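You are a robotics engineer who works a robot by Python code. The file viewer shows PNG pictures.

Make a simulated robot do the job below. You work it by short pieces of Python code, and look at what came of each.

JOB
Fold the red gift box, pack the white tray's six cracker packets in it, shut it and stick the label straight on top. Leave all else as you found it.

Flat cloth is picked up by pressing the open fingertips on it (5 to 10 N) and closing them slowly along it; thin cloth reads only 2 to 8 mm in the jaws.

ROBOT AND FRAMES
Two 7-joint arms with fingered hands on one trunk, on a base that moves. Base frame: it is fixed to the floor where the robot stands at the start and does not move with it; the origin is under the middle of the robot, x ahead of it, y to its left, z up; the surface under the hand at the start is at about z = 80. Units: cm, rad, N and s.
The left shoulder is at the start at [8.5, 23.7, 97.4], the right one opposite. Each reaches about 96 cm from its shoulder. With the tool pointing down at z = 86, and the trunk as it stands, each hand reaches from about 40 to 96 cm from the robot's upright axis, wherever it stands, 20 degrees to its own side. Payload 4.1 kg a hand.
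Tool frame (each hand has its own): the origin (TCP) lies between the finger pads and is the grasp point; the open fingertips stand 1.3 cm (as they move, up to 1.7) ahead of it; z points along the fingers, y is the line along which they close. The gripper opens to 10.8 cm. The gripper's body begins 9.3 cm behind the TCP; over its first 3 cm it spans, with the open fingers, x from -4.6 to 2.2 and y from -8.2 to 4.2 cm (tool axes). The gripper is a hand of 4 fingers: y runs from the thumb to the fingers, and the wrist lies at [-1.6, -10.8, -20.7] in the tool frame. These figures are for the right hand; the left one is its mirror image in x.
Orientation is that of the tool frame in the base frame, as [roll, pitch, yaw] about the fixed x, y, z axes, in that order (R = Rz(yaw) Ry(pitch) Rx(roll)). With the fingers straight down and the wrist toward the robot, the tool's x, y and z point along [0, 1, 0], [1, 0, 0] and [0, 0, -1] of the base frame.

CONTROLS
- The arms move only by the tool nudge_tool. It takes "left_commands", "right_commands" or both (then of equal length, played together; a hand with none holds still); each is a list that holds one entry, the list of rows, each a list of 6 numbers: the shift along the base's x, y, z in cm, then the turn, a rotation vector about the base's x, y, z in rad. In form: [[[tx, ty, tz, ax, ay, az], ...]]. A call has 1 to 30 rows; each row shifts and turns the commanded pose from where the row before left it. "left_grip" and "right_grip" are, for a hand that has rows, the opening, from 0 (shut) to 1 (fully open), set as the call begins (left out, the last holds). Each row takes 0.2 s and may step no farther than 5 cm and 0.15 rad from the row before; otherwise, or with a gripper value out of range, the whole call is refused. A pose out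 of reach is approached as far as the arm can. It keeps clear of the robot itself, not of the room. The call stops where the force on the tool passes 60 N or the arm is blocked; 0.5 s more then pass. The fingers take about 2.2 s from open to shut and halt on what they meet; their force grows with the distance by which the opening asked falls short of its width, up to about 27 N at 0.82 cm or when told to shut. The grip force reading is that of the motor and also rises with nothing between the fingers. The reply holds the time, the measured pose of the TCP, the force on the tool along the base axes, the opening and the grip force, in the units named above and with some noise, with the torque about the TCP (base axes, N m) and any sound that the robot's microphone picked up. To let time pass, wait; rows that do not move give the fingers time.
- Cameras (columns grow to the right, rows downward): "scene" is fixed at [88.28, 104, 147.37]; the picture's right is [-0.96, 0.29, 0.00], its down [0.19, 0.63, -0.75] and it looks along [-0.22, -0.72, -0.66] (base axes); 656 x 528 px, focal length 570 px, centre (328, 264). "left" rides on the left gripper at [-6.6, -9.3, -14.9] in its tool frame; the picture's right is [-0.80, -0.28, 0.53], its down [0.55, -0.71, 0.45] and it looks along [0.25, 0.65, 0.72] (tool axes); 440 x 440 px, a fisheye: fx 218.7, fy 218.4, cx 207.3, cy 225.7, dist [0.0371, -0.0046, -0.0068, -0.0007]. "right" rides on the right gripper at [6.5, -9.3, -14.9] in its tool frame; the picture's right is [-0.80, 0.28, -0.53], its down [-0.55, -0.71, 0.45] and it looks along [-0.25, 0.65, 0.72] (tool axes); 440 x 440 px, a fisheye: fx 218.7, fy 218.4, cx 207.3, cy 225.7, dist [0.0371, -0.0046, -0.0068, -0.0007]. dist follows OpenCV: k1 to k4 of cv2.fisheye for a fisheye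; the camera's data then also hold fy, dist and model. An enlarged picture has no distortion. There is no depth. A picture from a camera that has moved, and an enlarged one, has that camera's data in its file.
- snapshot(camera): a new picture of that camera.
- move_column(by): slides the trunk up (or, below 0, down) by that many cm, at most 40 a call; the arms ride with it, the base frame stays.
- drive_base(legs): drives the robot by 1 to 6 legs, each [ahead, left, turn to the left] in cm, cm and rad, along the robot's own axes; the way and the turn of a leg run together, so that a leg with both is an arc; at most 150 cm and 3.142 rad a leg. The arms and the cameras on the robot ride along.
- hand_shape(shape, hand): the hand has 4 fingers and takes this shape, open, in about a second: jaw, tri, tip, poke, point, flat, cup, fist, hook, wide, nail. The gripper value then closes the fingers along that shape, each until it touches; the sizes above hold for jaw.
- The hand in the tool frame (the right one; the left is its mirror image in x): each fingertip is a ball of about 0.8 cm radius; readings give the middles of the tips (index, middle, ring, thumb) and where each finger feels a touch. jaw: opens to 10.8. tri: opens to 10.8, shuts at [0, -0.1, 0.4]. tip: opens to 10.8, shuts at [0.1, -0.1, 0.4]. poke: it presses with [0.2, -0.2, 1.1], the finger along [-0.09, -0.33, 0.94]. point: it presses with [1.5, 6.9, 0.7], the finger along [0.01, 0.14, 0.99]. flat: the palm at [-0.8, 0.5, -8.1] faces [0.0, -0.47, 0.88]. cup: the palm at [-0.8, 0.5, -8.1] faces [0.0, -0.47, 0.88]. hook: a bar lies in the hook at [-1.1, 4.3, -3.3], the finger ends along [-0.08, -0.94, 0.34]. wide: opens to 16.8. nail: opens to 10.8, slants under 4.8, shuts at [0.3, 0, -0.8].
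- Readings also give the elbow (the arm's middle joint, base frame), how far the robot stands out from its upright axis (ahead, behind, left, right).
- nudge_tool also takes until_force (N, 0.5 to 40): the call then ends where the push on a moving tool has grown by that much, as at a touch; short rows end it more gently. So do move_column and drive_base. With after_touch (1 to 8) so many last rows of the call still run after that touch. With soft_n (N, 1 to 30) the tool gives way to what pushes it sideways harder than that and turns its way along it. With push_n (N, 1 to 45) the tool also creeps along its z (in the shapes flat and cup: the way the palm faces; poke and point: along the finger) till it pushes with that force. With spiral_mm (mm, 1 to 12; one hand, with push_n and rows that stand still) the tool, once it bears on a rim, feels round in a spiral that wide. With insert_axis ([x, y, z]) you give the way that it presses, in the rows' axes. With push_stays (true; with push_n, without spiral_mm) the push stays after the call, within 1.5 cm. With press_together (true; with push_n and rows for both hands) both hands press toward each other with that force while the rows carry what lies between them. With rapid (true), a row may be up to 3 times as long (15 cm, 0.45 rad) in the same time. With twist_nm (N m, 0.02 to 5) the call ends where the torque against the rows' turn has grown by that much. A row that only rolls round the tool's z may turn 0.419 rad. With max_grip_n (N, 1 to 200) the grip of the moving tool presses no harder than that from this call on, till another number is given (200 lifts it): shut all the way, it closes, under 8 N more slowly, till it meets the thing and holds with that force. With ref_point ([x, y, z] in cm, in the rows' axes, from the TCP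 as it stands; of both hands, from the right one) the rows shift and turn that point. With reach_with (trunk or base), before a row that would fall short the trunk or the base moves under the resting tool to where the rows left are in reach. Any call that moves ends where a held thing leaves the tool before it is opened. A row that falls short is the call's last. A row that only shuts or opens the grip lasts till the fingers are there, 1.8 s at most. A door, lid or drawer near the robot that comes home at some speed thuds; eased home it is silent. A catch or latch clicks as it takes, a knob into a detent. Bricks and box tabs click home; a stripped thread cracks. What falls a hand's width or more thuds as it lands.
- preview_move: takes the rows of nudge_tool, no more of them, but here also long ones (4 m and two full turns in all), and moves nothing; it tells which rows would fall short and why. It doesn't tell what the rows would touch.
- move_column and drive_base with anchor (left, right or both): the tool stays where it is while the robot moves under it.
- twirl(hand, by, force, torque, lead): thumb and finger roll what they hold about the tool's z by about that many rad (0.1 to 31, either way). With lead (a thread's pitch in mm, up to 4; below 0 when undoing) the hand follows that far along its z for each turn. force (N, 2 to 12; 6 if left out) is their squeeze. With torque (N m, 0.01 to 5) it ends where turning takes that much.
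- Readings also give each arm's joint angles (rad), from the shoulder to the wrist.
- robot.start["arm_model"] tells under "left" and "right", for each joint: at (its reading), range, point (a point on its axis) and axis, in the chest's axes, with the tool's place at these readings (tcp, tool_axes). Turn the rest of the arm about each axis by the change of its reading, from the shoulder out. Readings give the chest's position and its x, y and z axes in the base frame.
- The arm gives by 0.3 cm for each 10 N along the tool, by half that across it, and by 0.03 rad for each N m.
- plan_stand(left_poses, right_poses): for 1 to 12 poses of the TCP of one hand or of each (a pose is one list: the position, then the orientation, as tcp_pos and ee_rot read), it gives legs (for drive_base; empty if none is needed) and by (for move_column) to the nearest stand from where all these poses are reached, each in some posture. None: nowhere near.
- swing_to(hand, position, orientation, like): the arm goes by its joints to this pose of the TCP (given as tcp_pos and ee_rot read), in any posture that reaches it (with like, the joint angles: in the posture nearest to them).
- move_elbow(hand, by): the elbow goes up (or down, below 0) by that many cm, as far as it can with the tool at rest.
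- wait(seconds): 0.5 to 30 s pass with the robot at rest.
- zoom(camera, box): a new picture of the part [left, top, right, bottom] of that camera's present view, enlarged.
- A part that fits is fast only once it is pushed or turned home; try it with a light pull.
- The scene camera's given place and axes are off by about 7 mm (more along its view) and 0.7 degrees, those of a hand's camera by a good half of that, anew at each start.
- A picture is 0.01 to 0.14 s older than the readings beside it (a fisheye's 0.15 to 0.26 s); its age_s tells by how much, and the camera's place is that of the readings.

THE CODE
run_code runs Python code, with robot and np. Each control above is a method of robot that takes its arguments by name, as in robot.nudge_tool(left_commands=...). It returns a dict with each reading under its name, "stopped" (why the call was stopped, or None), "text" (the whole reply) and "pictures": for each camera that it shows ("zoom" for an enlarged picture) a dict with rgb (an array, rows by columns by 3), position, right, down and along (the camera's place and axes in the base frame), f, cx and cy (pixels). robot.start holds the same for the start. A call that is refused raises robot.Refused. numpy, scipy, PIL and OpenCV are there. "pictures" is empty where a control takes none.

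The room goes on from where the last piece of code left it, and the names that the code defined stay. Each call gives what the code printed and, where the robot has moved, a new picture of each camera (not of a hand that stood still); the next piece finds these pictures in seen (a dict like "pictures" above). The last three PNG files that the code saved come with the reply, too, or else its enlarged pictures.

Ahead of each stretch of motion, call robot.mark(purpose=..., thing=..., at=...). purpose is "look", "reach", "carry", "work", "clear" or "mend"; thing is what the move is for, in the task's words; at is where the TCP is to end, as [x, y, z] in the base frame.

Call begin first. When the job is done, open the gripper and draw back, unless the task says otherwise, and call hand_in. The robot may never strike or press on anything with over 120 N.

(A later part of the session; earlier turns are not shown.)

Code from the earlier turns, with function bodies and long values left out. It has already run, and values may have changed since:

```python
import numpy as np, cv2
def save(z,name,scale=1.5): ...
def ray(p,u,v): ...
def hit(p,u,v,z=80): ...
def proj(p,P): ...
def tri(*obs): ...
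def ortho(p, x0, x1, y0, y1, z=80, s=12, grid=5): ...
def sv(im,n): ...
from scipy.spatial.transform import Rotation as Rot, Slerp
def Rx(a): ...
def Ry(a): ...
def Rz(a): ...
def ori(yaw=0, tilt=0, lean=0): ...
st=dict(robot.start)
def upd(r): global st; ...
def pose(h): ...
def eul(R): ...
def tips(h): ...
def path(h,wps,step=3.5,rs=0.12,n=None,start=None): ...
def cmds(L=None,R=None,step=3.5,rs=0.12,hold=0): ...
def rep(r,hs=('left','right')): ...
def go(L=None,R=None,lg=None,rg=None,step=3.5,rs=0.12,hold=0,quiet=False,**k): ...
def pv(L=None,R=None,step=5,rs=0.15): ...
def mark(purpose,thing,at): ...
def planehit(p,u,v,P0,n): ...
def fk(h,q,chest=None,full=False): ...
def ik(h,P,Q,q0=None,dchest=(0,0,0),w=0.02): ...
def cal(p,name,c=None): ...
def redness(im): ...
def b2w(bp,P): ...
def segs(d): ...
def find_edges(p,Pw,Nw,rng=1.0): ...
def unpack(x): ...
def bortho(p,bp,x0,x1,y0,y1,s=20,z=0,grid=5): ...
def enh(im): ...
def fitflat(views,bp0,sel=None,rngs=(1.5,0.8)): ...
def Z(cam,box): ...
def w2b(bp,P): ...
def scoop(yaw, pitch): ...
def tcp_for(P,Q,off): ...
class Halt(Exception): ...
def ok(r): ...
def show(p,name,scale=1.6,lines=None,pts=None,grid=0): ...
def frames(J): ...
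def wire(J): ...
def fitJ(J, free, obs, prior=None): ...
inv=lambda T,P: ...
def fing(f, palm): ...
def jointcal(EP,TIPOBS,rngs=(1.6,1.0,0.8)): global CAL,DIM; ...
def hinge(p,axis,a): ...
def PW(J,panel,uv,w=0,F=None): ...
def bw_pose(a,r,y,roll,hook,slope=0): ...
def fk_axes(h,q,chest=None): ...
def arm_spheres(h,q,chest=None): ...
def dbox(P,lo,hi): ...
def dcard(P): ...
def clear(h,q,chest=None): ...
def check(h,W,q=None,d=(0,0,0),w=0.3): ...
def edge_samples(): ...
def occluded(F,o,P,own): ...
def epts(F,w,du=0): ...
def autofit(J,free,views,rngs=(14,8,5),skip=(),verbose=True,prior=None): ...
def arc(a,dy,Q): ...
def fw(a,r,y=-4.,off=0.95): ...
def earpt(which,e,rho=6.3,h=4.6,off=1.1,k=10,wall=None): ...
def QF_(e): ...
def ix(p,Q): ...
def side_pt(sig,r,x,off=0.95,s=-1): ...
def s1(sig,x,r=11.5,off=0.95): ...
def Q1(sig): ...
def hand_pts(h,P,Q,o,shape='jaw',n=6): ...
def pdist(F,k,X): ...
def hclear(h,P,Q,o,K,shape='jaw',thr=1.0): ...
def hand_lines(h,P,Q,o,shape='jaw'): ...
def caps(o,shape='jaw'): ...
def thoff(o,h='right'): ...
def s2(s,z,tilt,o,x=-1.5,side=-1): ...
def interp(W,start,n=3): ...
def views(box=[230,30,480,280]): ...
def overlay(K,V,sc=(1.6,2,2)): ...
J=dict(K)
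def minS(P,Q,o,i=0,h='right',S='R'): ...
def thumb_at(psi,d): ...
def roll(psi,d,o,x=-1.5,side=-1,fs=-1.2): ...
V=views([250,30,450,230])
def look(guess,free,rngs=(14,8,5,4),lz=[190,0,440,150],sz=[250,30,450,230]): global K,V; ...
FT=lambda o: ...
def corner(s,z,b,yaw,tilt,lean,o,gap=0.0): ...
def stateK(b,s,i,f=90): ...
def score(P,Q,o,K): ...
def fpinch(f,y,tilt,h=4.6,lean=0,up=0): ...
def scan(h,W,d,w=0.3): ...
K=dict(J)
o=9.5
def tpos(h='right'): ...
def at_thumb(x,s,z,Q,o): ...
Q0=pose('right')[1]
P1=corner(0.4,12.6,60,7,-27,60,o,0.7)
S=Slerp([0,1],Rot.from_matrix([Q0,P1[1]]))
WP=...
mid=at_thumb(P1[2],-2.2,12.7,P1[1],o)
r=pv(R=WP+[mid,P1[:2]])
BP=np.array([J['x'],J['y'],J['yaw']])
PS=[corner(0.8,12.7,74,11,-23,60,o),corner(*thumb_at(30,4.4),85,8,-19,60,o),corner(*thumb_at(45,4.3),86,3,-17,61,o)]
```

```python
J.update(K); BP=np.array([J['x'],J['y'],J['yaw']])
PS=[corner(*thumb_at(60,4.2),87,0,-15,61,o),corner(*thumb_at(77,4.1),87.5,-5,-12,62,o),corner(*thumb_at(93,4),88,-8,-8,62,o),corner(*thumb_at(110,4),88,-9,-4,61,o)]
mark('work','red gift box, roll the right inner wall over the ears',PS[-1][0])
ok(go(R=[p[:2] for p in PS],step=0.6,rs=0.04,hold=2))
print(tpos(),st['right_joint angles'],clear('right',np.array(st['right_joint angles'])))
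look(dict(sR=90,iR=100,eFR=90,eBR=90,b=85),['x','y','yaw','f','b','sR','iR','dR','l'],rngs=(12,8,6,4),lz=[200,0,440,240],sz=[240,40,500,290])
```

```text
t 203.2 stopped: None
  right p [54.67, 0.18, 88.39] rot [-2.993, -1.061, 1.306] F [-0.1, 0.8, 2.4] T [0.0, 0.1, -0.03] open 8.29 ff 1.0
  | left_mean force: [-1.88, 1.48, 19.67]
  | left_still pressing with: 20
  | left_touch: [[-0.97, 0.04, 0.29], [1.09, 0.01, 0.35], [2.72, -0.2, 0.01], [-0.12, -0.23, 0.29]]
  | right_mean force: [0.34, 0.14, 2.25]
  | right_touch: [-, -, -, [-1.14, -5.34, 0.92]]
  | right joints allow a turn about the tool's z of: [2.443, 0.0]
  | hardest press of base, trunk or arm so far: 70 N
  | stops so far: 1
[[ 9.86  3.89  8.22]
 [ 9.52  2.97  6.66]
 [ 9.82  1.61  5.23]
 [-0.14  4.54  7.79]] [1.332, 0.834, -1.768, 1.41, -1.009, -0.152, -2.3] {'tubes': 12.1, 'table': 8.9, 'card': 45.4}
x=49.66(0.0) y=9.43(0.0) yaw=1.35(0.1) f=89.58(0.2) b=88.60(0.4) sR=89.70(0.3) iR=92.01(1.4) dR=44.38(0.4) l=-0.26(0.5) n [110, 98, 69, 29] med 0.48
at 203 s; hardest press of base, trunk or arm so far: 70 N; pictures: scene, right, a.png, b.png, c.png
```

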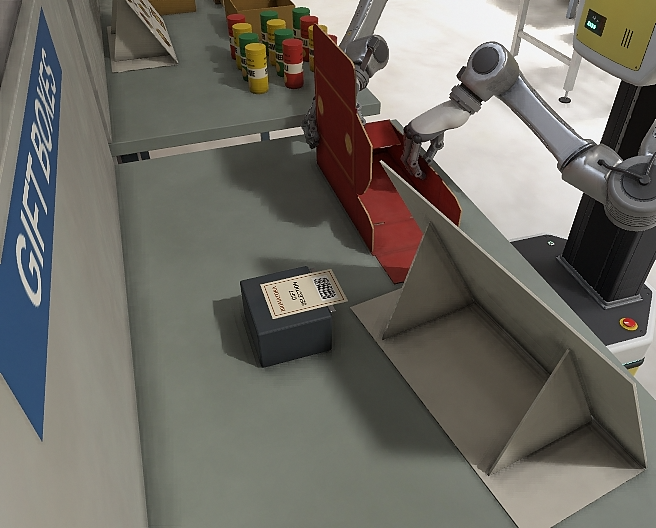

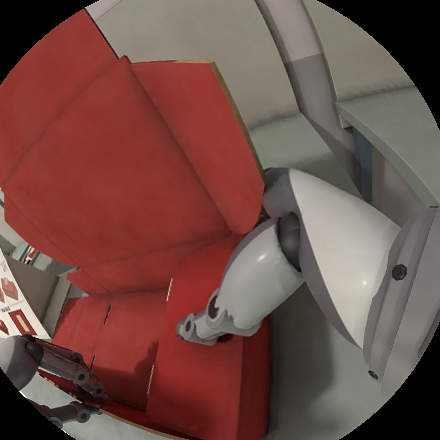

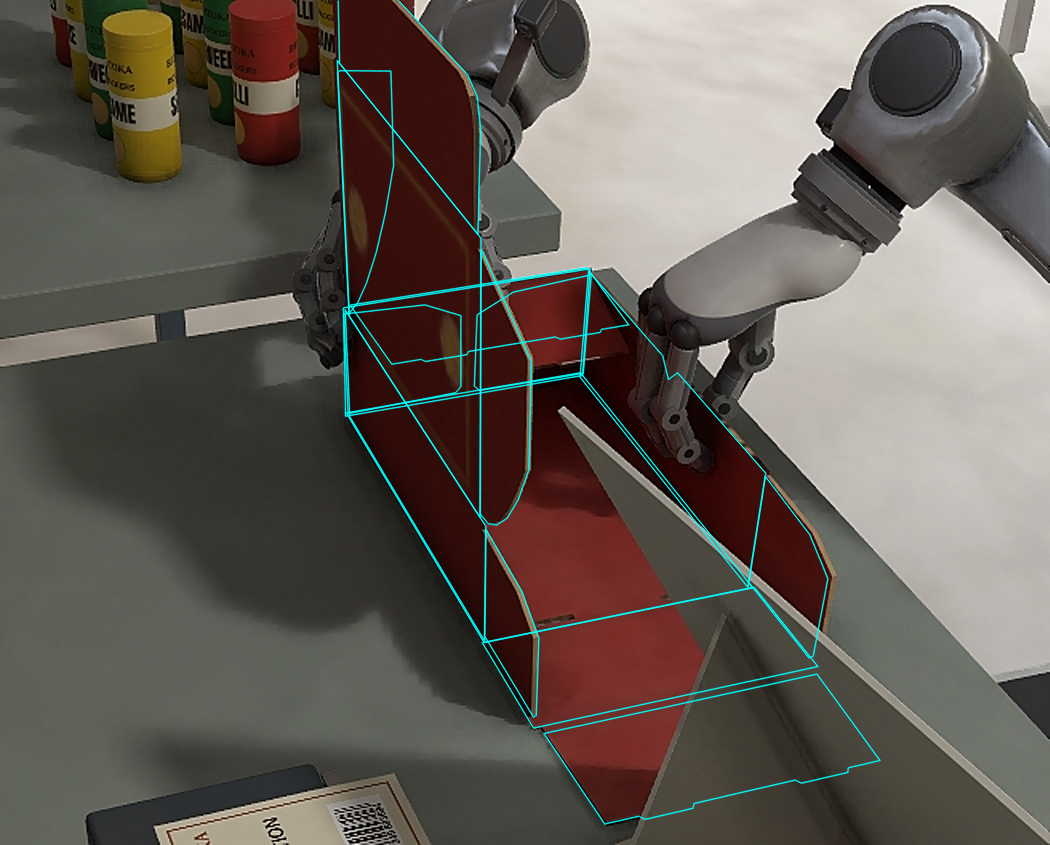

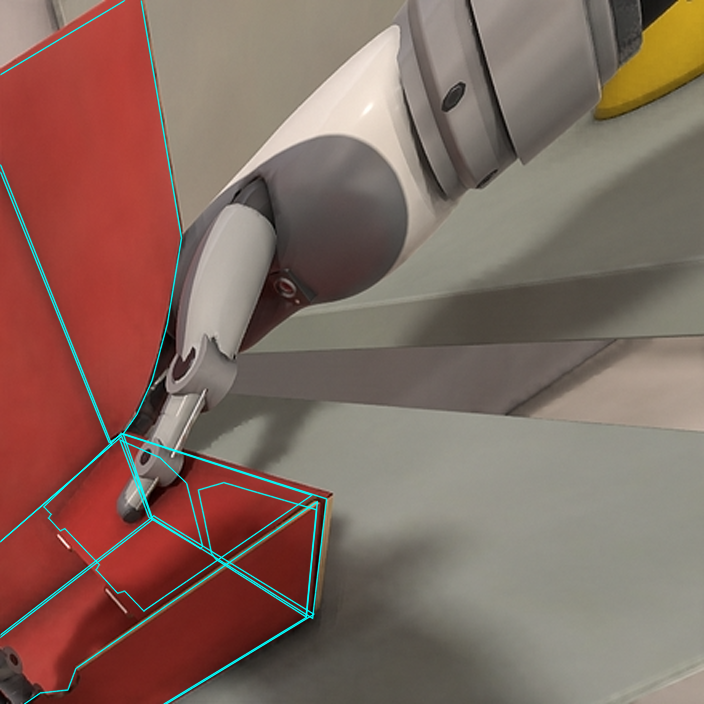

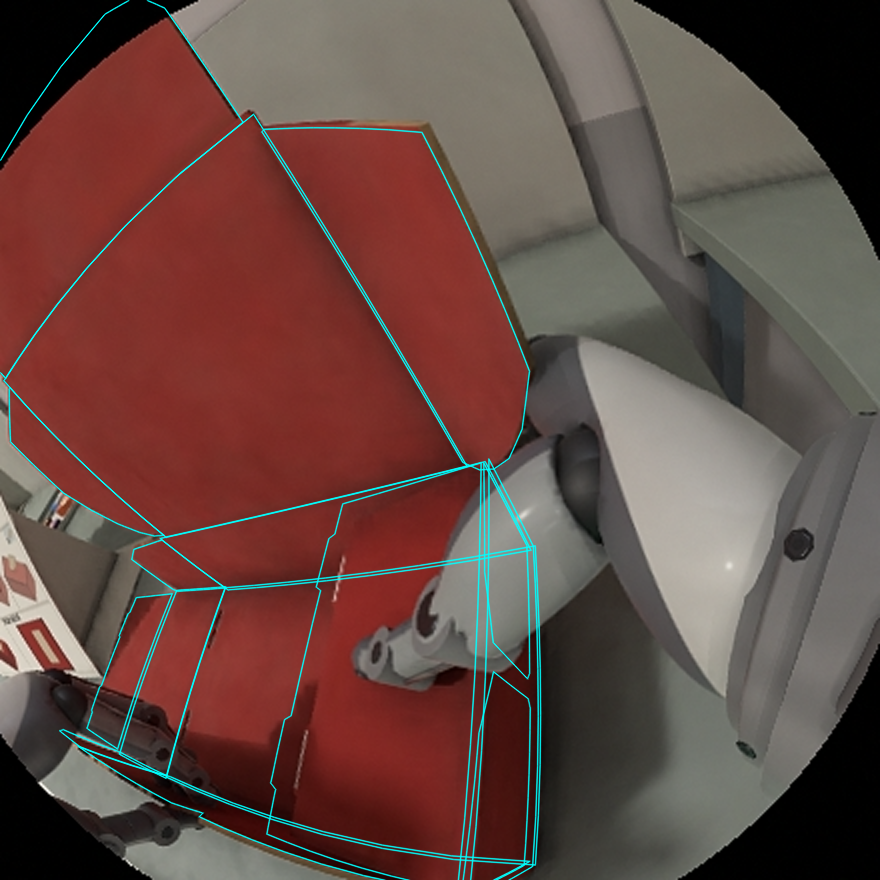

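```python
K['iR']=107; K=autofit(K,['sR','iR'],V,rngs=(8,5,4)); J.update(K); BP=np.array([J['x'],J['y'],J['yaw']])
print(st['right_fingertips'])
Q0=pose('right')[1]; Q1_=Rz(BP[2])@ori(-90,-22,0)
S=Slerp([0,1],Rot.from_matrix([Q0,Q1_])); print(Rot.from_matrix(Q1_@Q0.T).magnitude())
def ev(P,Q,o):
    X,r,nm=hand_pts('right',P,Q,o,n=6); F=frames(J); out={}
    for k in ('b','l','t','dR','sR','iR','f'):
        d=pdist(F,k,X)-r
        if k=='iR': d=d+5*((nm=='th2'))
        i=d.argmin()
        if d[i]<1.0: out[k]=(str(nm[i]),round(float(d[i]),1))
    return out
for x,s in ((0,4.6),(1.2,4.0),(2,3.2)):
    print('thumb',x,s)
    for t in np.linspace(0,1,9):
        P,Q=at_thumb(x,s,7.6+(4.6-s)*0.35,S(t).as_matrix(),9.5); print('  %.2f'%t,ev(P,Q,9.5))
```

```text
sR=88.34(0.2) iR=112.79(4.4) n [106, 105, 69, 36] med 0.48
[[0.85, 4.95, 0.52], [-0.99, 4.87, 0.44], [-2.83, 5.48, -0.02], [-0.61, -4.97, 0.27]]
1.528231615920756
thumb 0 4.6
  0.00 {'dR': ('pa1', 0.4)}
  0.12 {'b': ('ri3', 0.3), 'dR': ('pa1', 0.6), 'sR': ('ri3', 0.4)}
  0.25 {'b': ('mi3', 0.1), 'dR': ('pa1', 0.7), 'sR': ('mi3', 0.1)}
  0.38 {'b': ('ix3', 0.4), 'dR': ('pa1', 0.9), 'sR': ('ix3', 0.2)}
  0.50 {}
  0.62 {}
  0.75 {}
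  0.88 {'dR': ('cam', 1.0)}
  1.00 {'l': ('cam', -0.8), 't': ('cam', -0.9), 'dR': ('cam', -0.2)}
thumb 1.2 4.0
  0.00 {}
  0.12 {}
  0.25 {'dR': ('pa1', 0.9)}
  0.38 {'dR': ('pa1', 0.8)}
  0.50 {'dR': ('pa1', 0.8)}
  0.62 {'dR': ('pa1', 0.7)}
  0.75 {'dR': ('pa1', 0.6)}
  0.88 {'l': ('cam', 0.1), 't': ('cam', -0.1), 'dR': ('cam', -0.2)}
  1.00 {'l': ('cam', -1.9), 't': ('cam', -2.1), 'dR': ('cam', -1.5)}
thumb 2 3.2
  0.00 {'dR': ('th0', 1.0)}
  0.12 {'dR': ('th0', 0.9)}
  0.25 {'dR': ('th0', 0.8)}
  0.38 {'dR': ('th0', 0.7)}
  0.50 {'dR': ('th0', 0.7)}
  0.62 {'dR': ('th0', 0.6)}
  0.75 {'dR': ('th0', 0.4)}
  0.88 {'l': ('cam', -0.6), 't': ('cam', -0.8), 'dR': ('cam', -0.9)}
  1.00 {'l': ('cam', -2.0), 't': ('cam', -1.8), 'dR': ('cam', -2.0)}
at 203 s; hardest press of base, trunk or arm so far: 70 N; pictures: none, as the robot has not moved
```

```python
Q1_=Rz(BP[2])@ori(-90,-15,0); S=Slerp([0,1],Rot.from_matrix([Q0,Q1_]))
A=[at_thumb(x,s,7.6,S(t).as_matrix(),9.3) for t,x,s in ((0.06,0.5,4.4),(0.15,0.9,4.3),(0.3,0.9,4.3),(0.45,0.6,4.4))]
B=[at_thumb(x,s,z,S(t).as_matrix(),oo) for t,x,s,z,oo in ((0.55,0,4.5,7.5,8.3),(0.65,-0.8,4.5,7.5,7.0),(0.75,-1.7,4.5,7.4,5.7),(0.87,-2.6,4.5,7.3,4.6),(1,-2.8,4.5,7.2,4.6))]
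for (P,Q),oo in zip(A+B,[9.5]*4+[8.3,7,5.7,4.6,4.6]): print(ev(P,Q,oo),ev(P,Q,max(4.6,oo-1.5)))
check('right',A+B); r=pv(R=A+B)
```

```text
{'dR': ('pa1', 0.7)} {'b': ('ri3', 0.5), 'dR': ('pa1', 0.7), 'sR': ('ri3', 0.7)}
{'dR': ('pa1', 0.7)} {'b': ('ri3', 0.4), 'dR': ('pa1', 0.7), 'sR': ('ri3', 0.3)}
{'dR': ('pa1', 0.6), 'sR': ('mi3', 0.8)} {'b': ('mi3', 0.5), 'dR': ('pa1', 0.6), 'sR': ('mi3', 0.1)}
{'dR': ('pa1', 0.5)} {'b': ('ix3', 0.9), 'dR': ('pa1', 0.5), 'sR': ('ix3', 0.5)}
{'dR': ('pa1', 0.7)} {'dR': ('pa1', 0.7), 'sR': ('ix3', 0.6)}
{'sR': ('ix3', 1.0)} {'sR': ('ix3', 0.4)}
{'sR': ('ix3', 0.5)} {'sR': ('ix3', 0.0)}
{'sR': ('ix3', 0.1)} {'sR': ('ix3', 0.1)}
{'sR': ('ix3', 0.4)} {'sR': ('ix3', 0.4)}
[55.78 -0.57 87.94] err 0.0 [ 1.45  0.8  -1.96  1.39 -0.85 -0.19 -2.28] elb [ 25. -39. 116.] wr [ 43. -17.  99.] {'tubes': 14.3, 'table': 8.5, 'card': 45.9}
[56.03 -1.19 87.57] err 0.0 [ 1.65  0.73 -2.24  1.46 -0.58 -0.27 -2.25] elb [ 26. -35. 122.] wr [ 42. -15. 100.] {'tubes': 17.5, 'table': 8.7, 'card': 46.2}
[55.59 -2.07 87.05] err 0.0 [ 1.86  0.6  -2.52  1.57 -0.18 -0.29 -2.27] elb [ 26. -29. 128.] wr [ 42. -13. 103.] {'tubes': 21.2, 'table': 9.1, 'card': 44.6}
[54.64 -2.81 86.69] err 0.0 [ 1.94  0.55 -2.52  1.71  0.55 -0.37 -2.78] elb [ 26. -26. 131.] wr [ 42. -10. 105.] {'tubes': 25.9, 'table': 9.7, 'card': 42.6}
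[53.15 -2.9  86.59] err 0.2 [ 2.01  0.49 -2.52  1.77  0.92 -0.43 -2.95] elb [ 25. -23. 133.] wr [ 41.  -7. 106.] {'tubes': 29.9, 'table': 10.2, 'card': 41.2}
[51.43 -2.83 86.74] err 1.4 [ 2.06  0.43 -2.52  1.83  1.12 -0.49 -2.95] elb [ 25. -20. 134.] wr [ 40.  -5. 107.] {'tubes': 33.0, 'table': 10.5, 'card': 40.3}
[49.7  -2.61 86.87] err 2.6 [ 2.12  0.36 -2.52  1.87  1.32 -0.53 -2.95] elb [ 24. -17. 135.] wr [ 39.  -3. 108.] {'tubes': 33.8, 'table': 10.8, 'card': 39.5}
[48.08 -2.35 87.04] err 4.3 [ 2.18  0.28 -2.52  1.88  1.54 -0.56 -2.95] elb [ 23. -14. 136.] wr [ 37.  -1. 108.] {'tubes': 34.5, 'table': 11.0, 'card': 39.0}
[47.39 -2.47 87.12] err 6.0 [ 1.87  0.49 -2.01  1.81  1.57 -1.22 -2.95] elb [ 27. -23. 128.] wr [ 38.   3. 108.] {'tubes': 36.2, 'table': 11.7, 'card': 37.3}
right hand would fall short: row 7, 8, 9, 10, 11 (row 7: joint 3, 7 at its end (1 is at the shoulder); short by 0.4 cm and 0.052 rad; another posture of the arm reaches the last pose; with reach_with the robot looks for a place from which the rows are in reach)
right fingertips at the last pose, as now bent (base frame): [[48.2, -7.1, 85.3], [46.3, -7.2, 85.4], [44.6, -7.9, 85.7], [46.5, 2.4, 88.2]]
at 203 s; hardest press of base, trunk or arm so far: 70 N; pictures: scene
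```

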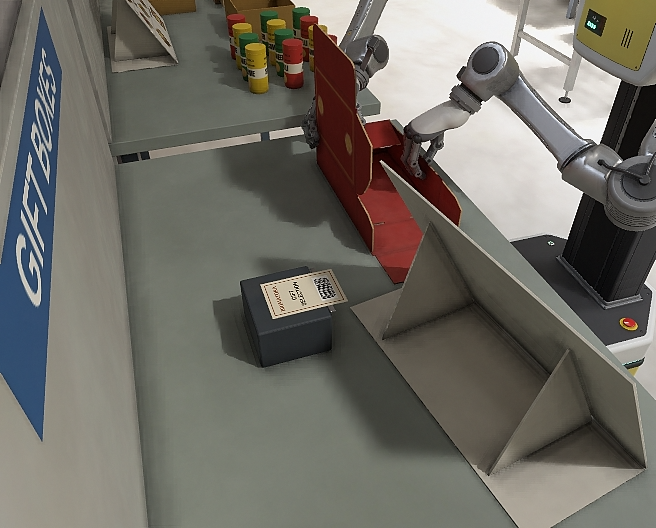

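```python
def pathq(keys):
    return [at_thumb(x,s,z,Rz(BP[2])@ori(yw,ti,le),oo) for yw,ti,le,x,s,z,oo in keys]
cands={
 'a':[(-9,-18,56,0.5,4.4,7.6,9.3),(-20,-22,45,1.0,4.3,7.6,9.3),(-40,-24,30,0.9,4.3,7.6,9.3),(-65,-24,14,-1,4.5,7.5,7),(-90,-18,0,-2.8,4.5,7.2,4.6)],
 'b':[(-9,-12,48,0.5,4.4,7.6,9.3),(-20,-18,34,1.0,4.3,7.6,9.3),(-40,-20,20,0.9,4.3,7.6,9.3),(-65,-20,8,-1,4.5,7.5,7),(-90,-18,0,-2.8,4.5,7.2,4.6)],
 'c':[(-10,-15,58,0.5,4.4,7.6,9.3),(-25,-22,52,1.0,4.3,7.6,9.3),(-45,-25,38,0.9,4.3,7.6,9.3),(-68,-25,18,-1,4.5,7.5,7),(-90,-18,0,-2.8,4.5,7.2,4.6)]}
for k,c in cands.items():
    W=pathq(c); print(k)
    for P,Q in interp(W,pose('right'),2)[:7]: print('   ',ev(P,Q,9.4),round(float((hand_pts('right',P,Q,9.4)[0][:,2]).min()-80.8),1))
    check('right',W); print(robot.preview_move(**cmds(R=W,step=5,rs=0.12))['text'][:200])
```

```text
a
    {'b': ('ri3', 0.6), 'dR': ('pa1', 0.5)} 3.4
    {'b': ('ri3', 0.7), 'dR': ('th0', 0.6)} 2.1
    {'b': ('ri3', 0.4), 'dR': ('th0', 0.2), 'sR': ('ri3', 0.5)} 1.9
    {'b': ('ri3', 0.5), 'dR': ('th0', -0.3), 'sR': ('ri3', 0.3)} 1.7
    {'b': ('mi3', 0.6), 'dR': ('pa1', -0.3), 'sR': ('mi3', 0.3)} 1.8
    {'dR': ('pa1', -0.7), 'sR': ('ix3', 0.8)} 1.9
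    {'dR': ('pa1', -0.4)} 2.3
[55.78 -0.14 86.89] err 0.0 [ 1.32  0.78 -1.69  1.25 -0.87  0.2  -2.35] elb [ 24. -39. 112.] wr [ 46. -17. 100.] {'tubes': 12.2, 'table': 7.5, 'card': 45.4}
[56.   -1.08 86.51] err 0.0 [ 1.64  0.71 -2.13  1.28 -0.85  0.17 -1.96] elb [ 26. -34. 122.] wr [ 46. -14. 103.] {'tubes': 20.2, 'table': 8.4, 'card': 44.9}
[55.09 -2.54 86.28] err 0.0 [ 1.92  0.5  -2.52  1.31 -0.79  0.27 -1.5 ] elb [ 26. -24. 130.] wr [ 45. -10. 106.] {'tubes': 27.8, 'table': 9.7, 'card': 41.8}
[51.   -2.91 86.52] err 0.0 [ 2.01  0.4  -2.52  1.3  -0.85  0.65 -1.09] elb [ 26. -20. 132.] wr [ 44.  -4. 109.] {'tubes': 33.4, 'table': 11.2, 'card': 38.9}
[47.39 -2.45 86.95] err 0.0 [ 2.01  0.29 -2.52  1.17 -0.69  1.05 -0.89] elb [ 26. -15. 131.] wr [ 46.   1. 110.] {'tubes': 35.8, 'table': 12.7, 'card': 36.0}
every row is in reach
right fingertips at the last pose, as now bent (base frame): [[48.2, -7.0, 84.9], [46.3, -7.1, 85.0], [44.5, -7.8, 85.2], [46.5, 2.3, 88.2]]
b
    {'b': ('ri3', 0.8), 'dR': ('pa1', -0.4)} 4.0
    {'dR': ('pa1', -0.6)} 3.4
    {'b': ('ri3', 0.8), 'dR': ('pa1', -1.2), 'sR': ('ri3', 0.9)} 3.1
    {'dR': ('pa1', -1.7), 'sR': ('ri3', 0.8)} 2.8
    {'b': ('mi3', 0.9), 'dR': ('pa1', -1.5), 'sR': ('mi3', 0.6)} 2.8
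    {'dR': ('pa1', -1.5), 'sR': ('ix3', 0.9)} 2.9
    {'dR': ('pa1', -1.8)} 3.2
[55.86 -0.04 87.47] err 0.0 [ 1.51  0.76 -1.92  1.28 -0.95  0.13 -2.23] elb [ 26. -37. 118.] wr [ 46. -15. 102.] {'tubes': 17.6, 'table': 9.4, 'card': 44.7}
[56.12 -0.96 86.86] err 0.0 [ 1.76  0.62 -2.23  1.23 -0.95  0.28 -1.88] elb [ 27. -30. 125.] wr [ 47. -12. 106.] {'tubes': 25.4, 'table': 10.3, 'card': 41.8}
[55.23 -2.49 86.6 ] err 0.0 [ 1.92  0.46 -2.45  1.2  -0.91  0.5  -1.52] elb [ 27. -23. 129.] wr [ 47.  -7. 108.] {'tubes': 32.1, 'table': 11.2, 'card': 38.7}
[51.08 -2.94 86.78] err 0.0 [ 2.01  0.35 -2.52  1.21 -0.82  0.79 -1.18] elb [ 26. -18. 131.] wr [ 46.  -2. 110.] {'tubes': 34.3, 'table': 12.1, 'card': 36.7}
[47.39 -2.45 86.95] err 0.0 [ 2.01  0.29 -2.52  1.17 -0.69  1.05 -0.89] elb [ 26. -15. 131.] wr [ 46.   1. 110.] {'tubes': 35.8, 'table': 12.7, 'card': 36.0}
every row is in reach
right fingertips at the last pose, as now bent (base frame): [[48.3, -7.0, 84.9], [46.4, -7.1, 85.0], [44.6, -7.8, 85.2], [46.5, 2.3, 88.3]]
c
    {'b': ('ri3', 0.6), 'dR': ('pa1', 0.6)} 3.6
    {'b': ('ri3', 0.9), 'dR': ('pa1', 0.9)} 2.6
    {'b': ('ri3', 0.3), 'sR': ('ri3', 0.3)} 2.0
    {'b': ('mi3', 0.7), 'sR': ('ri3', 0.4)} 1.5
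    {'b': ('ix3', 1.0), 'sR': ('mi3', 0.6)} 1.4
    {} 1.5
    {} 1.9
[55.8  -0.26 87.17] err 0.0 [ 1.31  0.79 -1.7   1.29 -0.91  0.11 -2.32] elb [ 24. -40. 112.] wr [ 45. -17.  99.] {'tubes': 11.9, 'table': 7.5, 'card': 45.7}
[55.8  -1.6  86.51] err 0.0 [ 1.43  0.79 -1.68  1.33 -1.78  0.36 -1.19] elb [ 25. -38. 116.] wr [ 44. -15. 101.] {'tubes': 17.0, 'table': 7.5, 'card': 46.4}
[54.72 -2.97 86.22] err 0.0 [ 1.56  0.74 -1.74  1.38 -1.86  0.71 -0.83] elb [ 26. -35. 120.] wr [ 43. -11. 105.] {'tubes': 22.5, 'table': 8.8, 'card': 43.8}
[50.76 -3.02 86.46] err 0.0 [ 1.65  0.63 -1.77  1.33 -1.64  1.1  -0.73] elb [ 27. -30. 122.] wr [ 43.  -5. 108.] {'tubes': 27.6, 'table': 10.8, 'card': 40.0}
[47.39 -2.45 86.95] err 0.0 [ 1.68  0.47 -1.78  1.11 -1.41  1.47 -0.68] elb [ 28. -24. 122.] wr [ 46.   1. 110.] {'tubes': 30.9, 'table': 12.7, 'card': 36.4}
every row is in reach
right fingertips at the last pose, as now bent (base frame): [[48.2, -7.0, 84.9], [46.3, -7.1, 85.0], [44.6, -7.8, 85.2], [46.5, 2.3, 88.2]]
at 203 s; hardest press of base, trunk or arm so far: 70 N; pictures: scene
```

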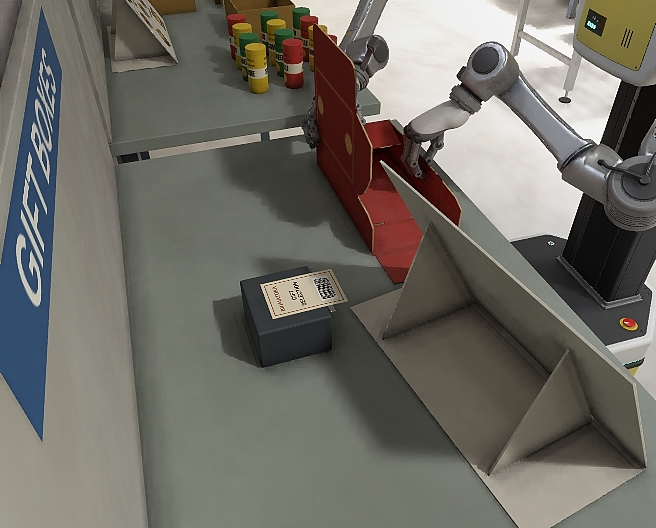

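```python
A=pathq([(-9,-18,57,0.6,4.4,7.6,9.3),(-22,-22,49,1.1,4.3,7.6,9.3),(-43,-24,35,0.9,4.3,7.6,9.3)])
B=pathq([(-54,-24.5,26,0.1,4.4,7.55,8.4),(-66,-24,17,-1,4.4,7.5,7),(-78,-21,8,-2,4.4,7.4,5.5),(-90,-16,0,-2.8,4.4,7.2,4.8)])
r=pv(R=A+B,rs=0.1)
if 'every row' in r['text']:
    mark('work','red gift box, roll the right inner wall down',B[-1][0])
    ok(go(R=A,step=1.5,rs=0.1)); print(tpos(),st['right_joint angles'])
    r=pv(R=B,rs=0.12)
    if 'every row' in r['text']:
        ok(go(R=B,rg=4.8/10.8,step=2,rs=0.12)); print(tpos(),st['right_joint angles'])
    look(dict(iR=115),['x','y','yaw','f','b','sR','iR','dR','l'],rngs=(12,8,6,4),lz=[200,0,440,240],sz=[240,40,500,290])
```

```text
every row is in reach
right fingertips at the last pose, as now bent (base frame): [[48.2, -7.2, 85.1], [46.4, -7.3, 85.2], [44.6, -8.0, 85.5], [46.5, 2.2, 88.1]]
t 205.5 stopped: None
  right p [54.7, -2.88, 86.32] rot [-2.64, -0.548, 0.559] F [-0.1, 1.6, 2.6] T [0.05, 0.11, -0.04] open 9.48 ff 0.2
  | left_still pressing with: 20
  | left_touch: [[-0.95, 0.0, 0.28], [1.11, -0.08, 0.32], [2.7, -0.13, 0.0], [-0.02, -0.33, 0.26]]
  | right_touch: [-, -, -, [-1.14, -4.92, 0.7]]
  | right joints allow a turn about the tool's z of: [1.745, 0.0]
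  | hardest press of base, trunk or arm so far: 70 N
  | stops so far: 1
[[ 9.15 -2.03  3.88]
 [ 7.75 -2.81  3.  ]
 [ 6.3  -3.93  2.31]
 [ 0.78  4.07  7.68]] [1.974, 0.483, -2.578, 1.382, -0.984, 0.155, -1.157]
every row is in reach
right fingertips at the last pose, as now bent (base frame): [[48.5, -7.8, 84.9], [46.6, -7.8, 85.0], [44.8, -8.0, 85.4], [46.7, 2.6, 88.1]]
t 207.8 stopped: None
  right p [47.59, -3.14, 87.06] rot [-2.869, -0.005, 0.025] F [4.2, -9.5, 4.1] T [0.03, 0.03, 0.07] open 2.55 ff 3.7
  | left_still pressing with: 20
  | left_touch: [[-0.88, 0.0, 0.26], [1.11, -0.01, 0.34], [2.71, -0.07, -0.13], [-0.07, -0.23, 0.31]]
  | right_touch: [[0.88, 0.7, 0.48], [-0.93, 0.73, 0.52], [-2.81, 0.61, 0.33], [-0.25, -2.36, 0.7]]
  | right joints allow a turn about the tool's z of: [6.283, -4.363]
  | hardest press of base, trunk or arm so far: 70 N
  | stops so far: 1
[[-1.46 -0.33  6.08]
 [-3.32 -0.5   6.03]
 [-5.15 -0.44  6.32]
 [-2.52  3.26  7.29]] [1.892, 0.389, -2.218, 1.141, -1.049, 1.237, -0.744]
x=49.74(0.0) y=9.58(0.0) yaw=1.59(0.1) f=89.37(0.3) b=86.67(0.5) sR=90.26(0.3) iR=91.37(1.7) dR=47.56(1.0) l=-1.30(0.7) n [125, 95, 18, 30] med 0.53
at 208 s; hardest press of base, trunk or arm so far: 70 N; pictures: scene, right, a.png, b.png, c.png
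```

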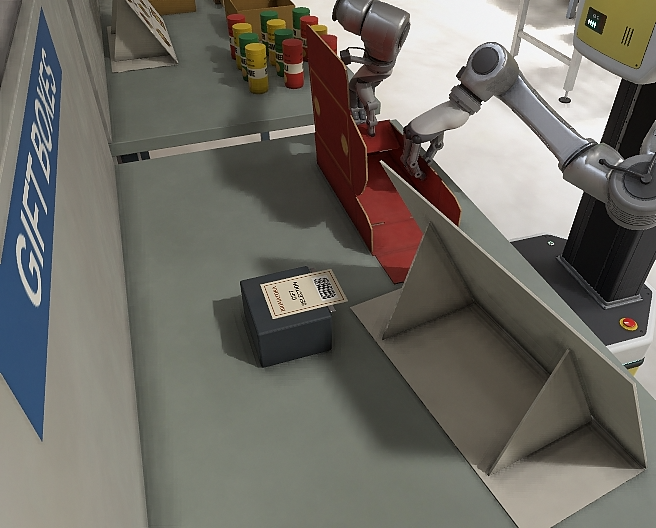

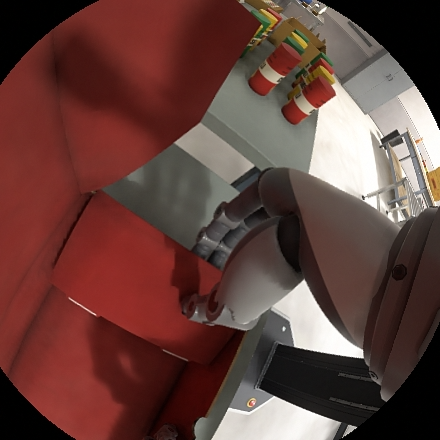

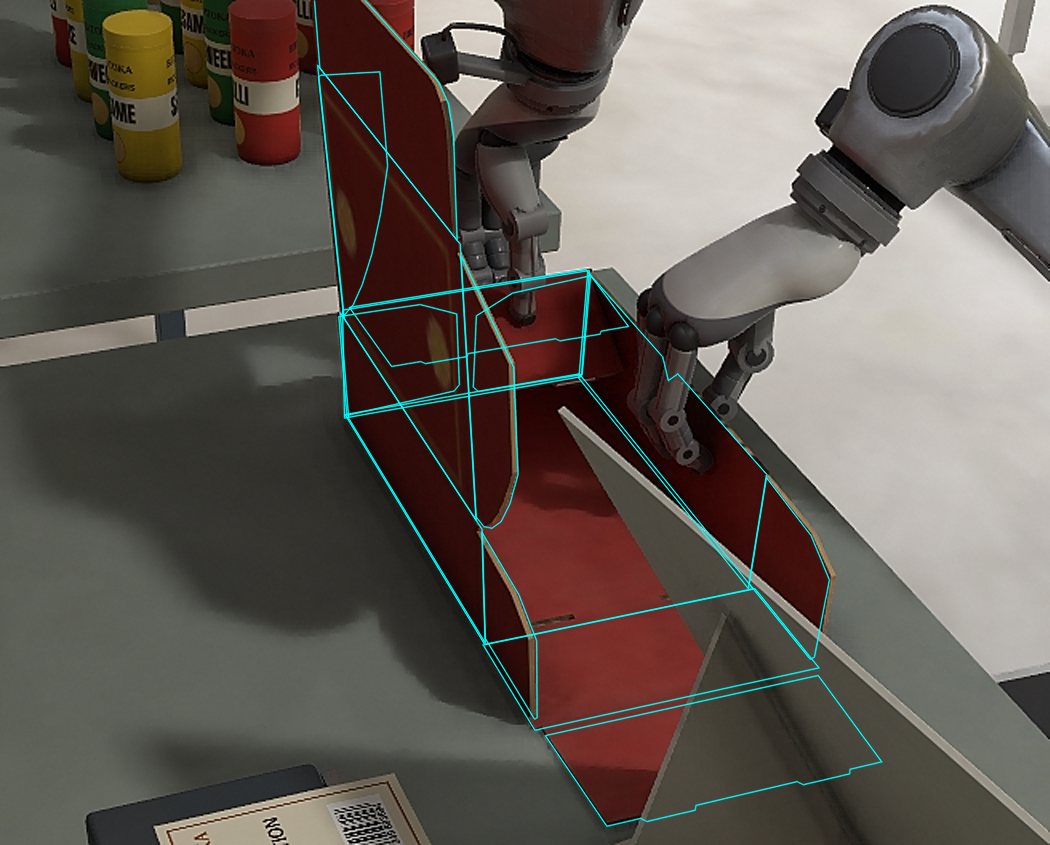

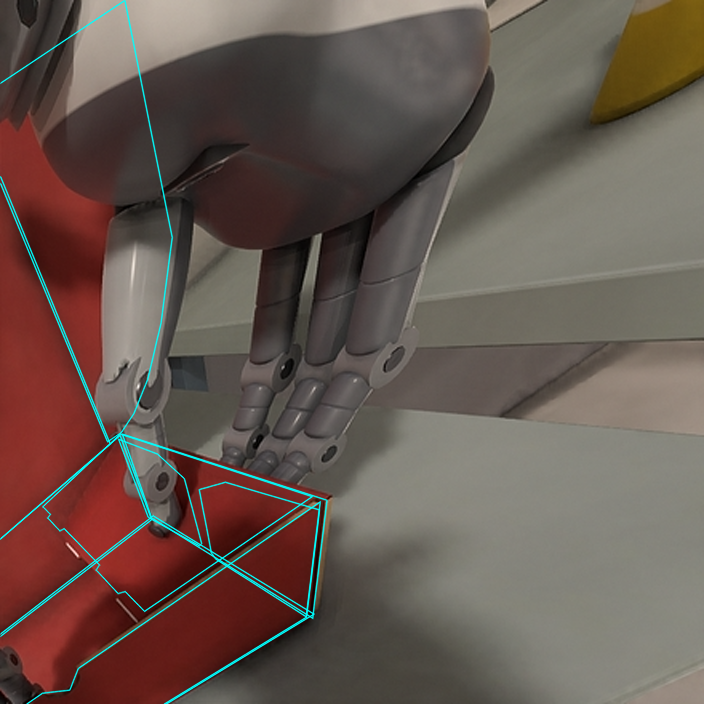

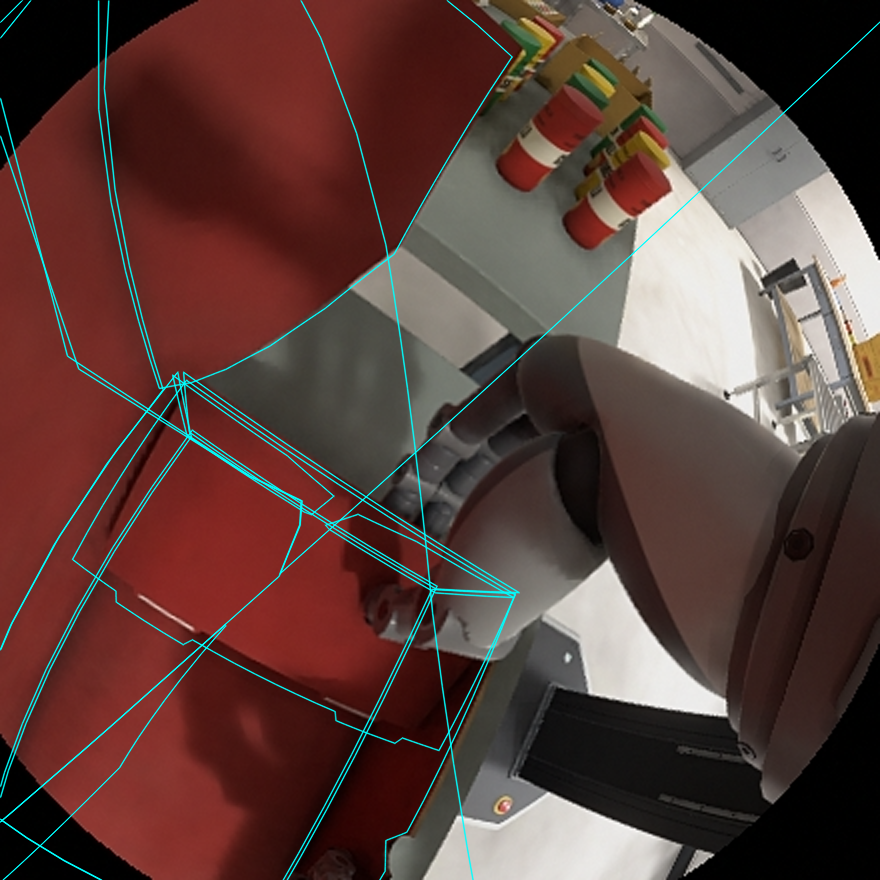

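```python
J.update(K); J['iR']=125; BP=np.array([J['x'],J['y'],J['yaw']])
print(st['right_fingertips'],tpos())
def at_finger(x,s,z,tilt,off):
    Q=Rz(BP[2])@ori(-90,tilt,0); return (tcp_for(b2w(BP,[x,-(13.17-s),z-0.05])[0],Q,off),Q)
off=np.array(st['right_fingertips'][1])
W=[at_finger(-3.3,-0.95,5.7,-15,off),at_finger(-3.3,-0.9,4.5,-11,off),at_finger(-3.3,-0.85,3.3,-7,off)]
mark('work','red gift box, roll the right inner wall down',W[-1][0])
ok(go(R=W,step=0.5,rs=0.04,hold=2)); print(st['right_fingertips'],tpos())
look(dict(iR=155),['x','y','yaw','f','b','sR','dR','l'],rngs=(8,6,4),lz=[220,60,420,260],sz=[290,80,440,230])
```

```text
[[0.9, 1.13, 0.39], [-0.96, 1.31, 0.39], [-2.79, 1.17, 0.12], [-0.15, -2.65, 0.19]] [[-1.6  -0.47  6.08]
 [-3.46 -0.64  6.03]
 [-5.29 -0.58  6.32]
 [-2.65  3.12  7.29]]
t 210.6 stopped: None
  right p [47.47, -2.91, 84.15] rot [-3.015, 0.006, 0.034] F [-0.2, -3.9, 6.2] T [0.04, 0.07, 0.03] open 2.91 ff 0.9
  | left_mean force: [-1.38, 0.38, 19.94]
  | left_still pressing with: 20
  | left_touch: [[-0.96, -0.02, 0.27], [1.13, 0.01, 0.34], [2.72, -0.14, -0.07], [-0.13, -0.32, 0.26]]
  | right_mean force: [-0.02, -3.78, 5.53]
  | right_touch: [[0.94, 0.82, 0.59], [-0.86, 0.79, 0.5], [-2.83, 0.71, 0.21], [-0.44, -3.18, 0.62]]
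  | right joints allow a turn about the tool's z of: [1.571, -4.189]
  | hardest press of base, trunk or arm so far: 70 N
  | stops so far: 1
[[0.88, 1.36, 0.53], [-0.93, 1.38, 0.47], [-2.8, 1.27, 0.12], [-0.41, -3.79, 0.42]] [[-1.73 -0.53  3.15]
 [-3.54 -0.57  3.22]
 [-5.41 -0.52  3.59]
 [-3.05  4.56  3.91]]
x=49.77(0.0) y=9.57(0.0) yaw=1.38(0.0) f=89.42(0.2) b=86.92(0.2) sR=88.63(0.3) dR=43.31(0.7) l=-0.89(0.3) n [76, 96, 11, 38] med 0.43
at 211 s; hardest press of base, trunk or arm so far: 70 N; pictures: scene, right, a.png, b.png, c.png
```

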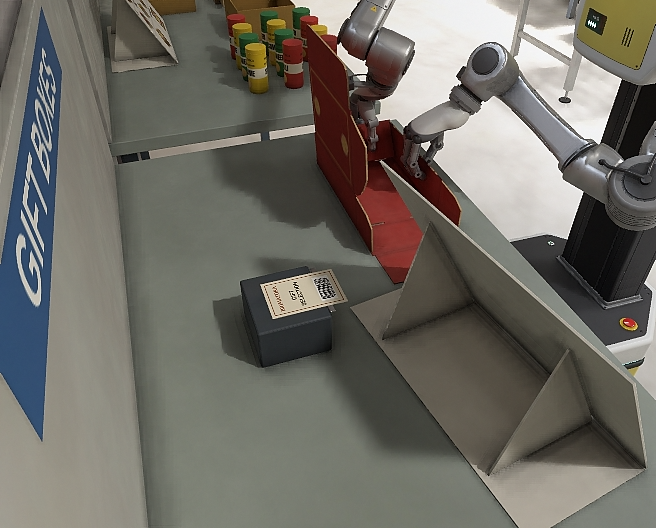

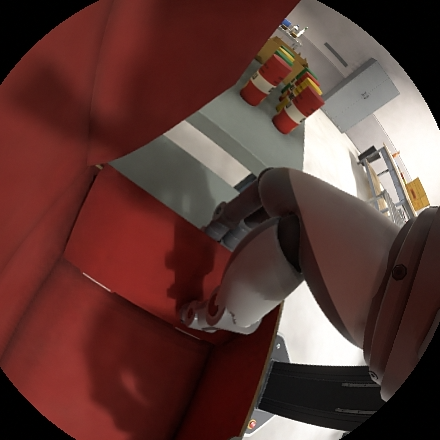

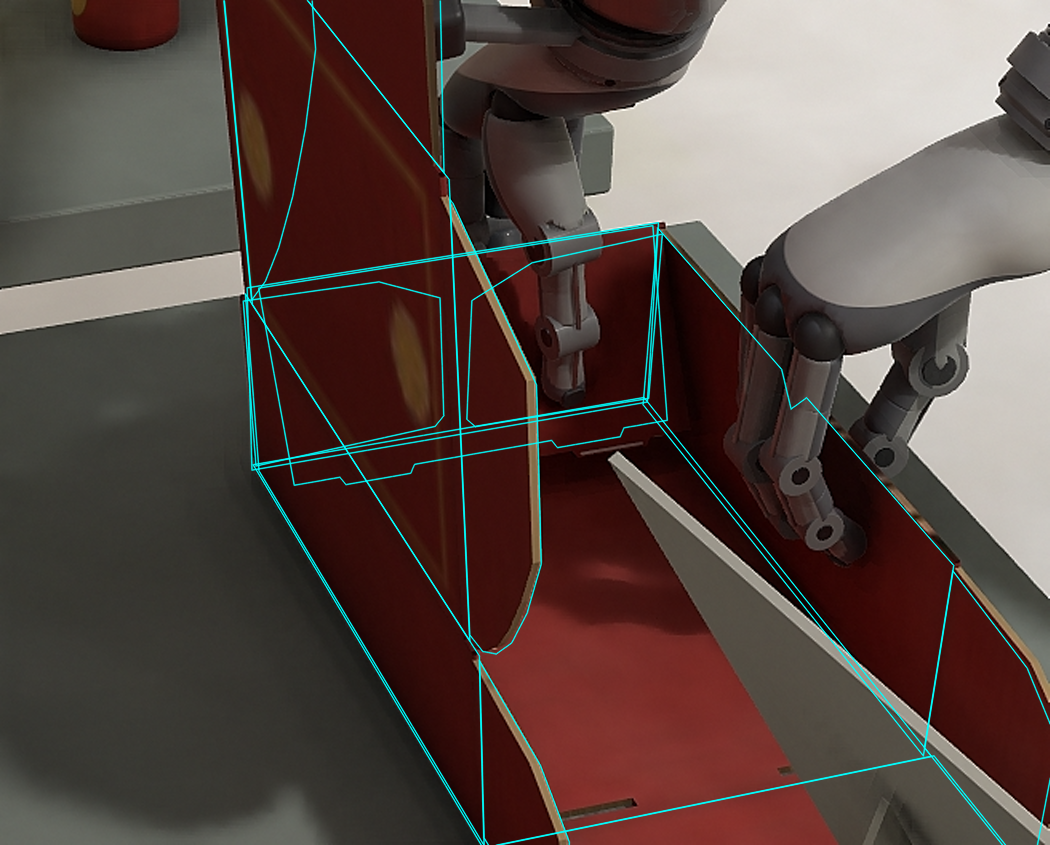

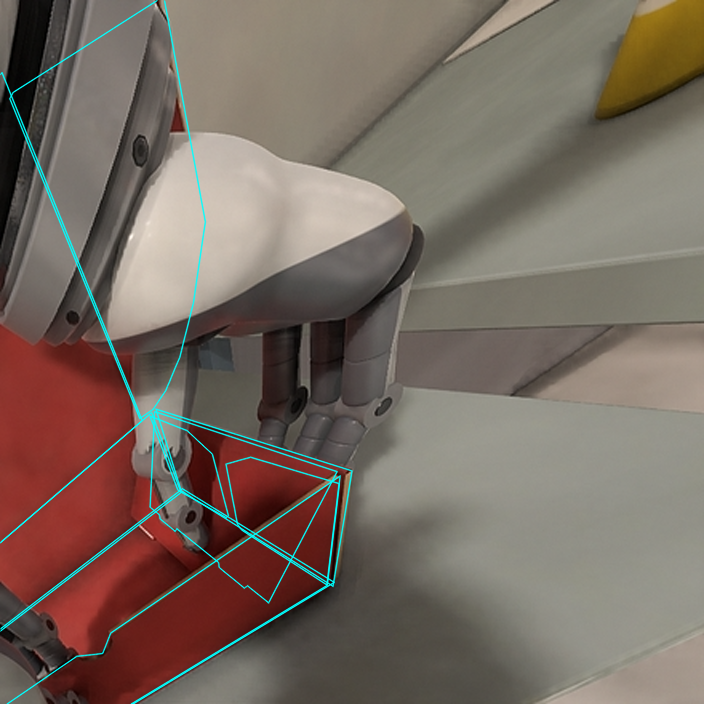

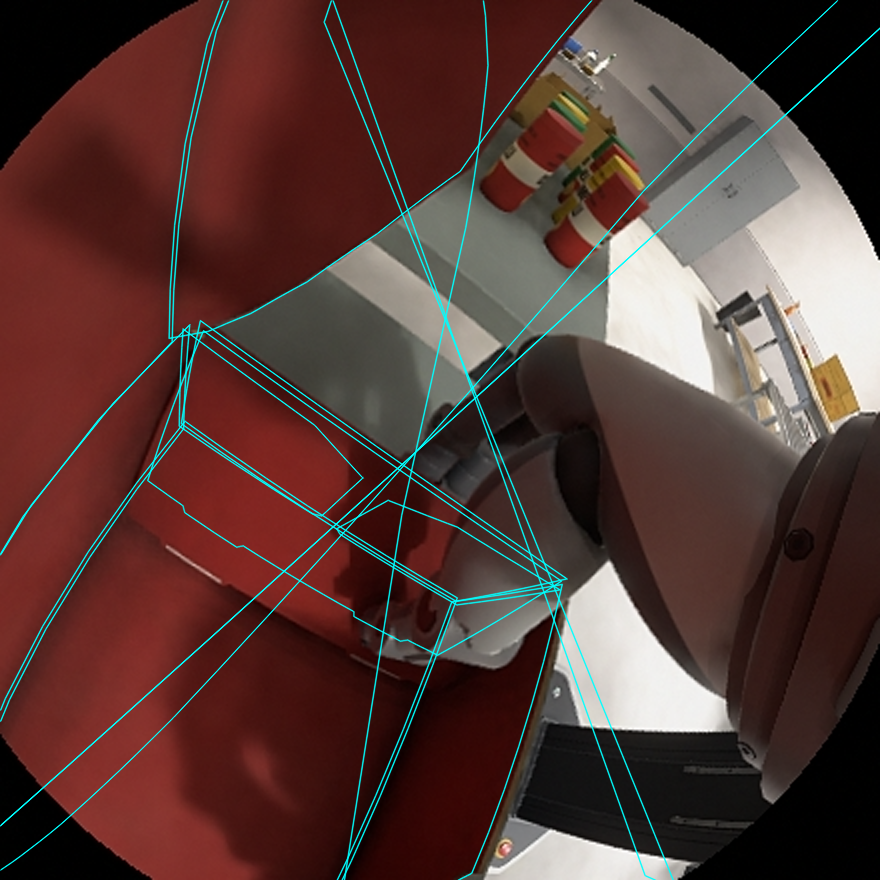

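```python
J.update(K); BP=np.array([J['x'],J['y'],J['yaw']])
mark('work','red gift box, press the right inner wall against the ears',pose('right')[0])
r=upd(robot.nudge_tool(right_commands=[[[0.]*6]],right_grip=0.0)); rep(r); print(st['right_fingertips'],tpos())
look(dict(iR=178),['x','y','yaw','f','b','sR','dR','l'],rngs=(8,6,4),lz=[220,60,420,260],sz=[290,80,440,230])
z=Z('right',[40,140,300,380]); save(z,'c.png',1.5); z=Z('scene',[330,100,420,190]); save(z,'b.png',1.5)
```

```text
t 211.3 stopped: None
  left p [41.46, 13.01, 84.9] rot [3.103, 0.002, 1.57] F [-1.2, 1.9, 18.8] T [-0.06, 0.06, -0.1] open 0.05 ff 27.2
  right p [47.84, -2.97, 84.16] rot [-3.023, 0.006, 0.031] F [1.0, -8.5, 1.3] T [-0.04, -0.01, -0.02] open 2.01 ff 19.6
  | left_mean force: [-1.34, 0.61, 20.04]
  | left_still pressing with: 20
  | left_touch: [[-0.89, 0.01, 0.35], [1.12, -0.04, 0.35], [2.61, -0.08, -0.13], [-0.11, -0.28, 0.32]]
  | right_mean force: [-0.39, -4.71, 3.06]
  | right_touch: [[0.91, 0.61, 0.55], [-0.91, 0.62, 0.39], [-2.76, 0.53, 0.13], [-0.15, -1.74, 0.29]]
  | right joints allow a turn about the tool's z of: [1.571, -4.189]
  | hardest press of base, trunk or arm so far: 70 N
  | stops so far: 1
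[[0.87, 1.11, 0.38], [-0.89, 1.07, 0.4], [-2.86, 1.1, 0.13], [-0.12, -2.21, 0.18]] [[-1.36 -0.37  3.35]
 [-3.12 -0.34  3.34]
 [-5.09 -0.42  3.62]
 [-2.37  2.89  3.94]]
x=49.83(0.0) y=9.76(0.0) yaw=1.68(0.1) f=89.03(0.2) b=87.24(0.3) sR=88.41(0.4) dR=42.75(0.7) l=-1.53(0.5) n [63, 94, 7, 37] med 0.39
at 212 s; hardest press of base, trunk or arm so far: 70 N; pictures: scene, right, a.png, c.png, b.png
```

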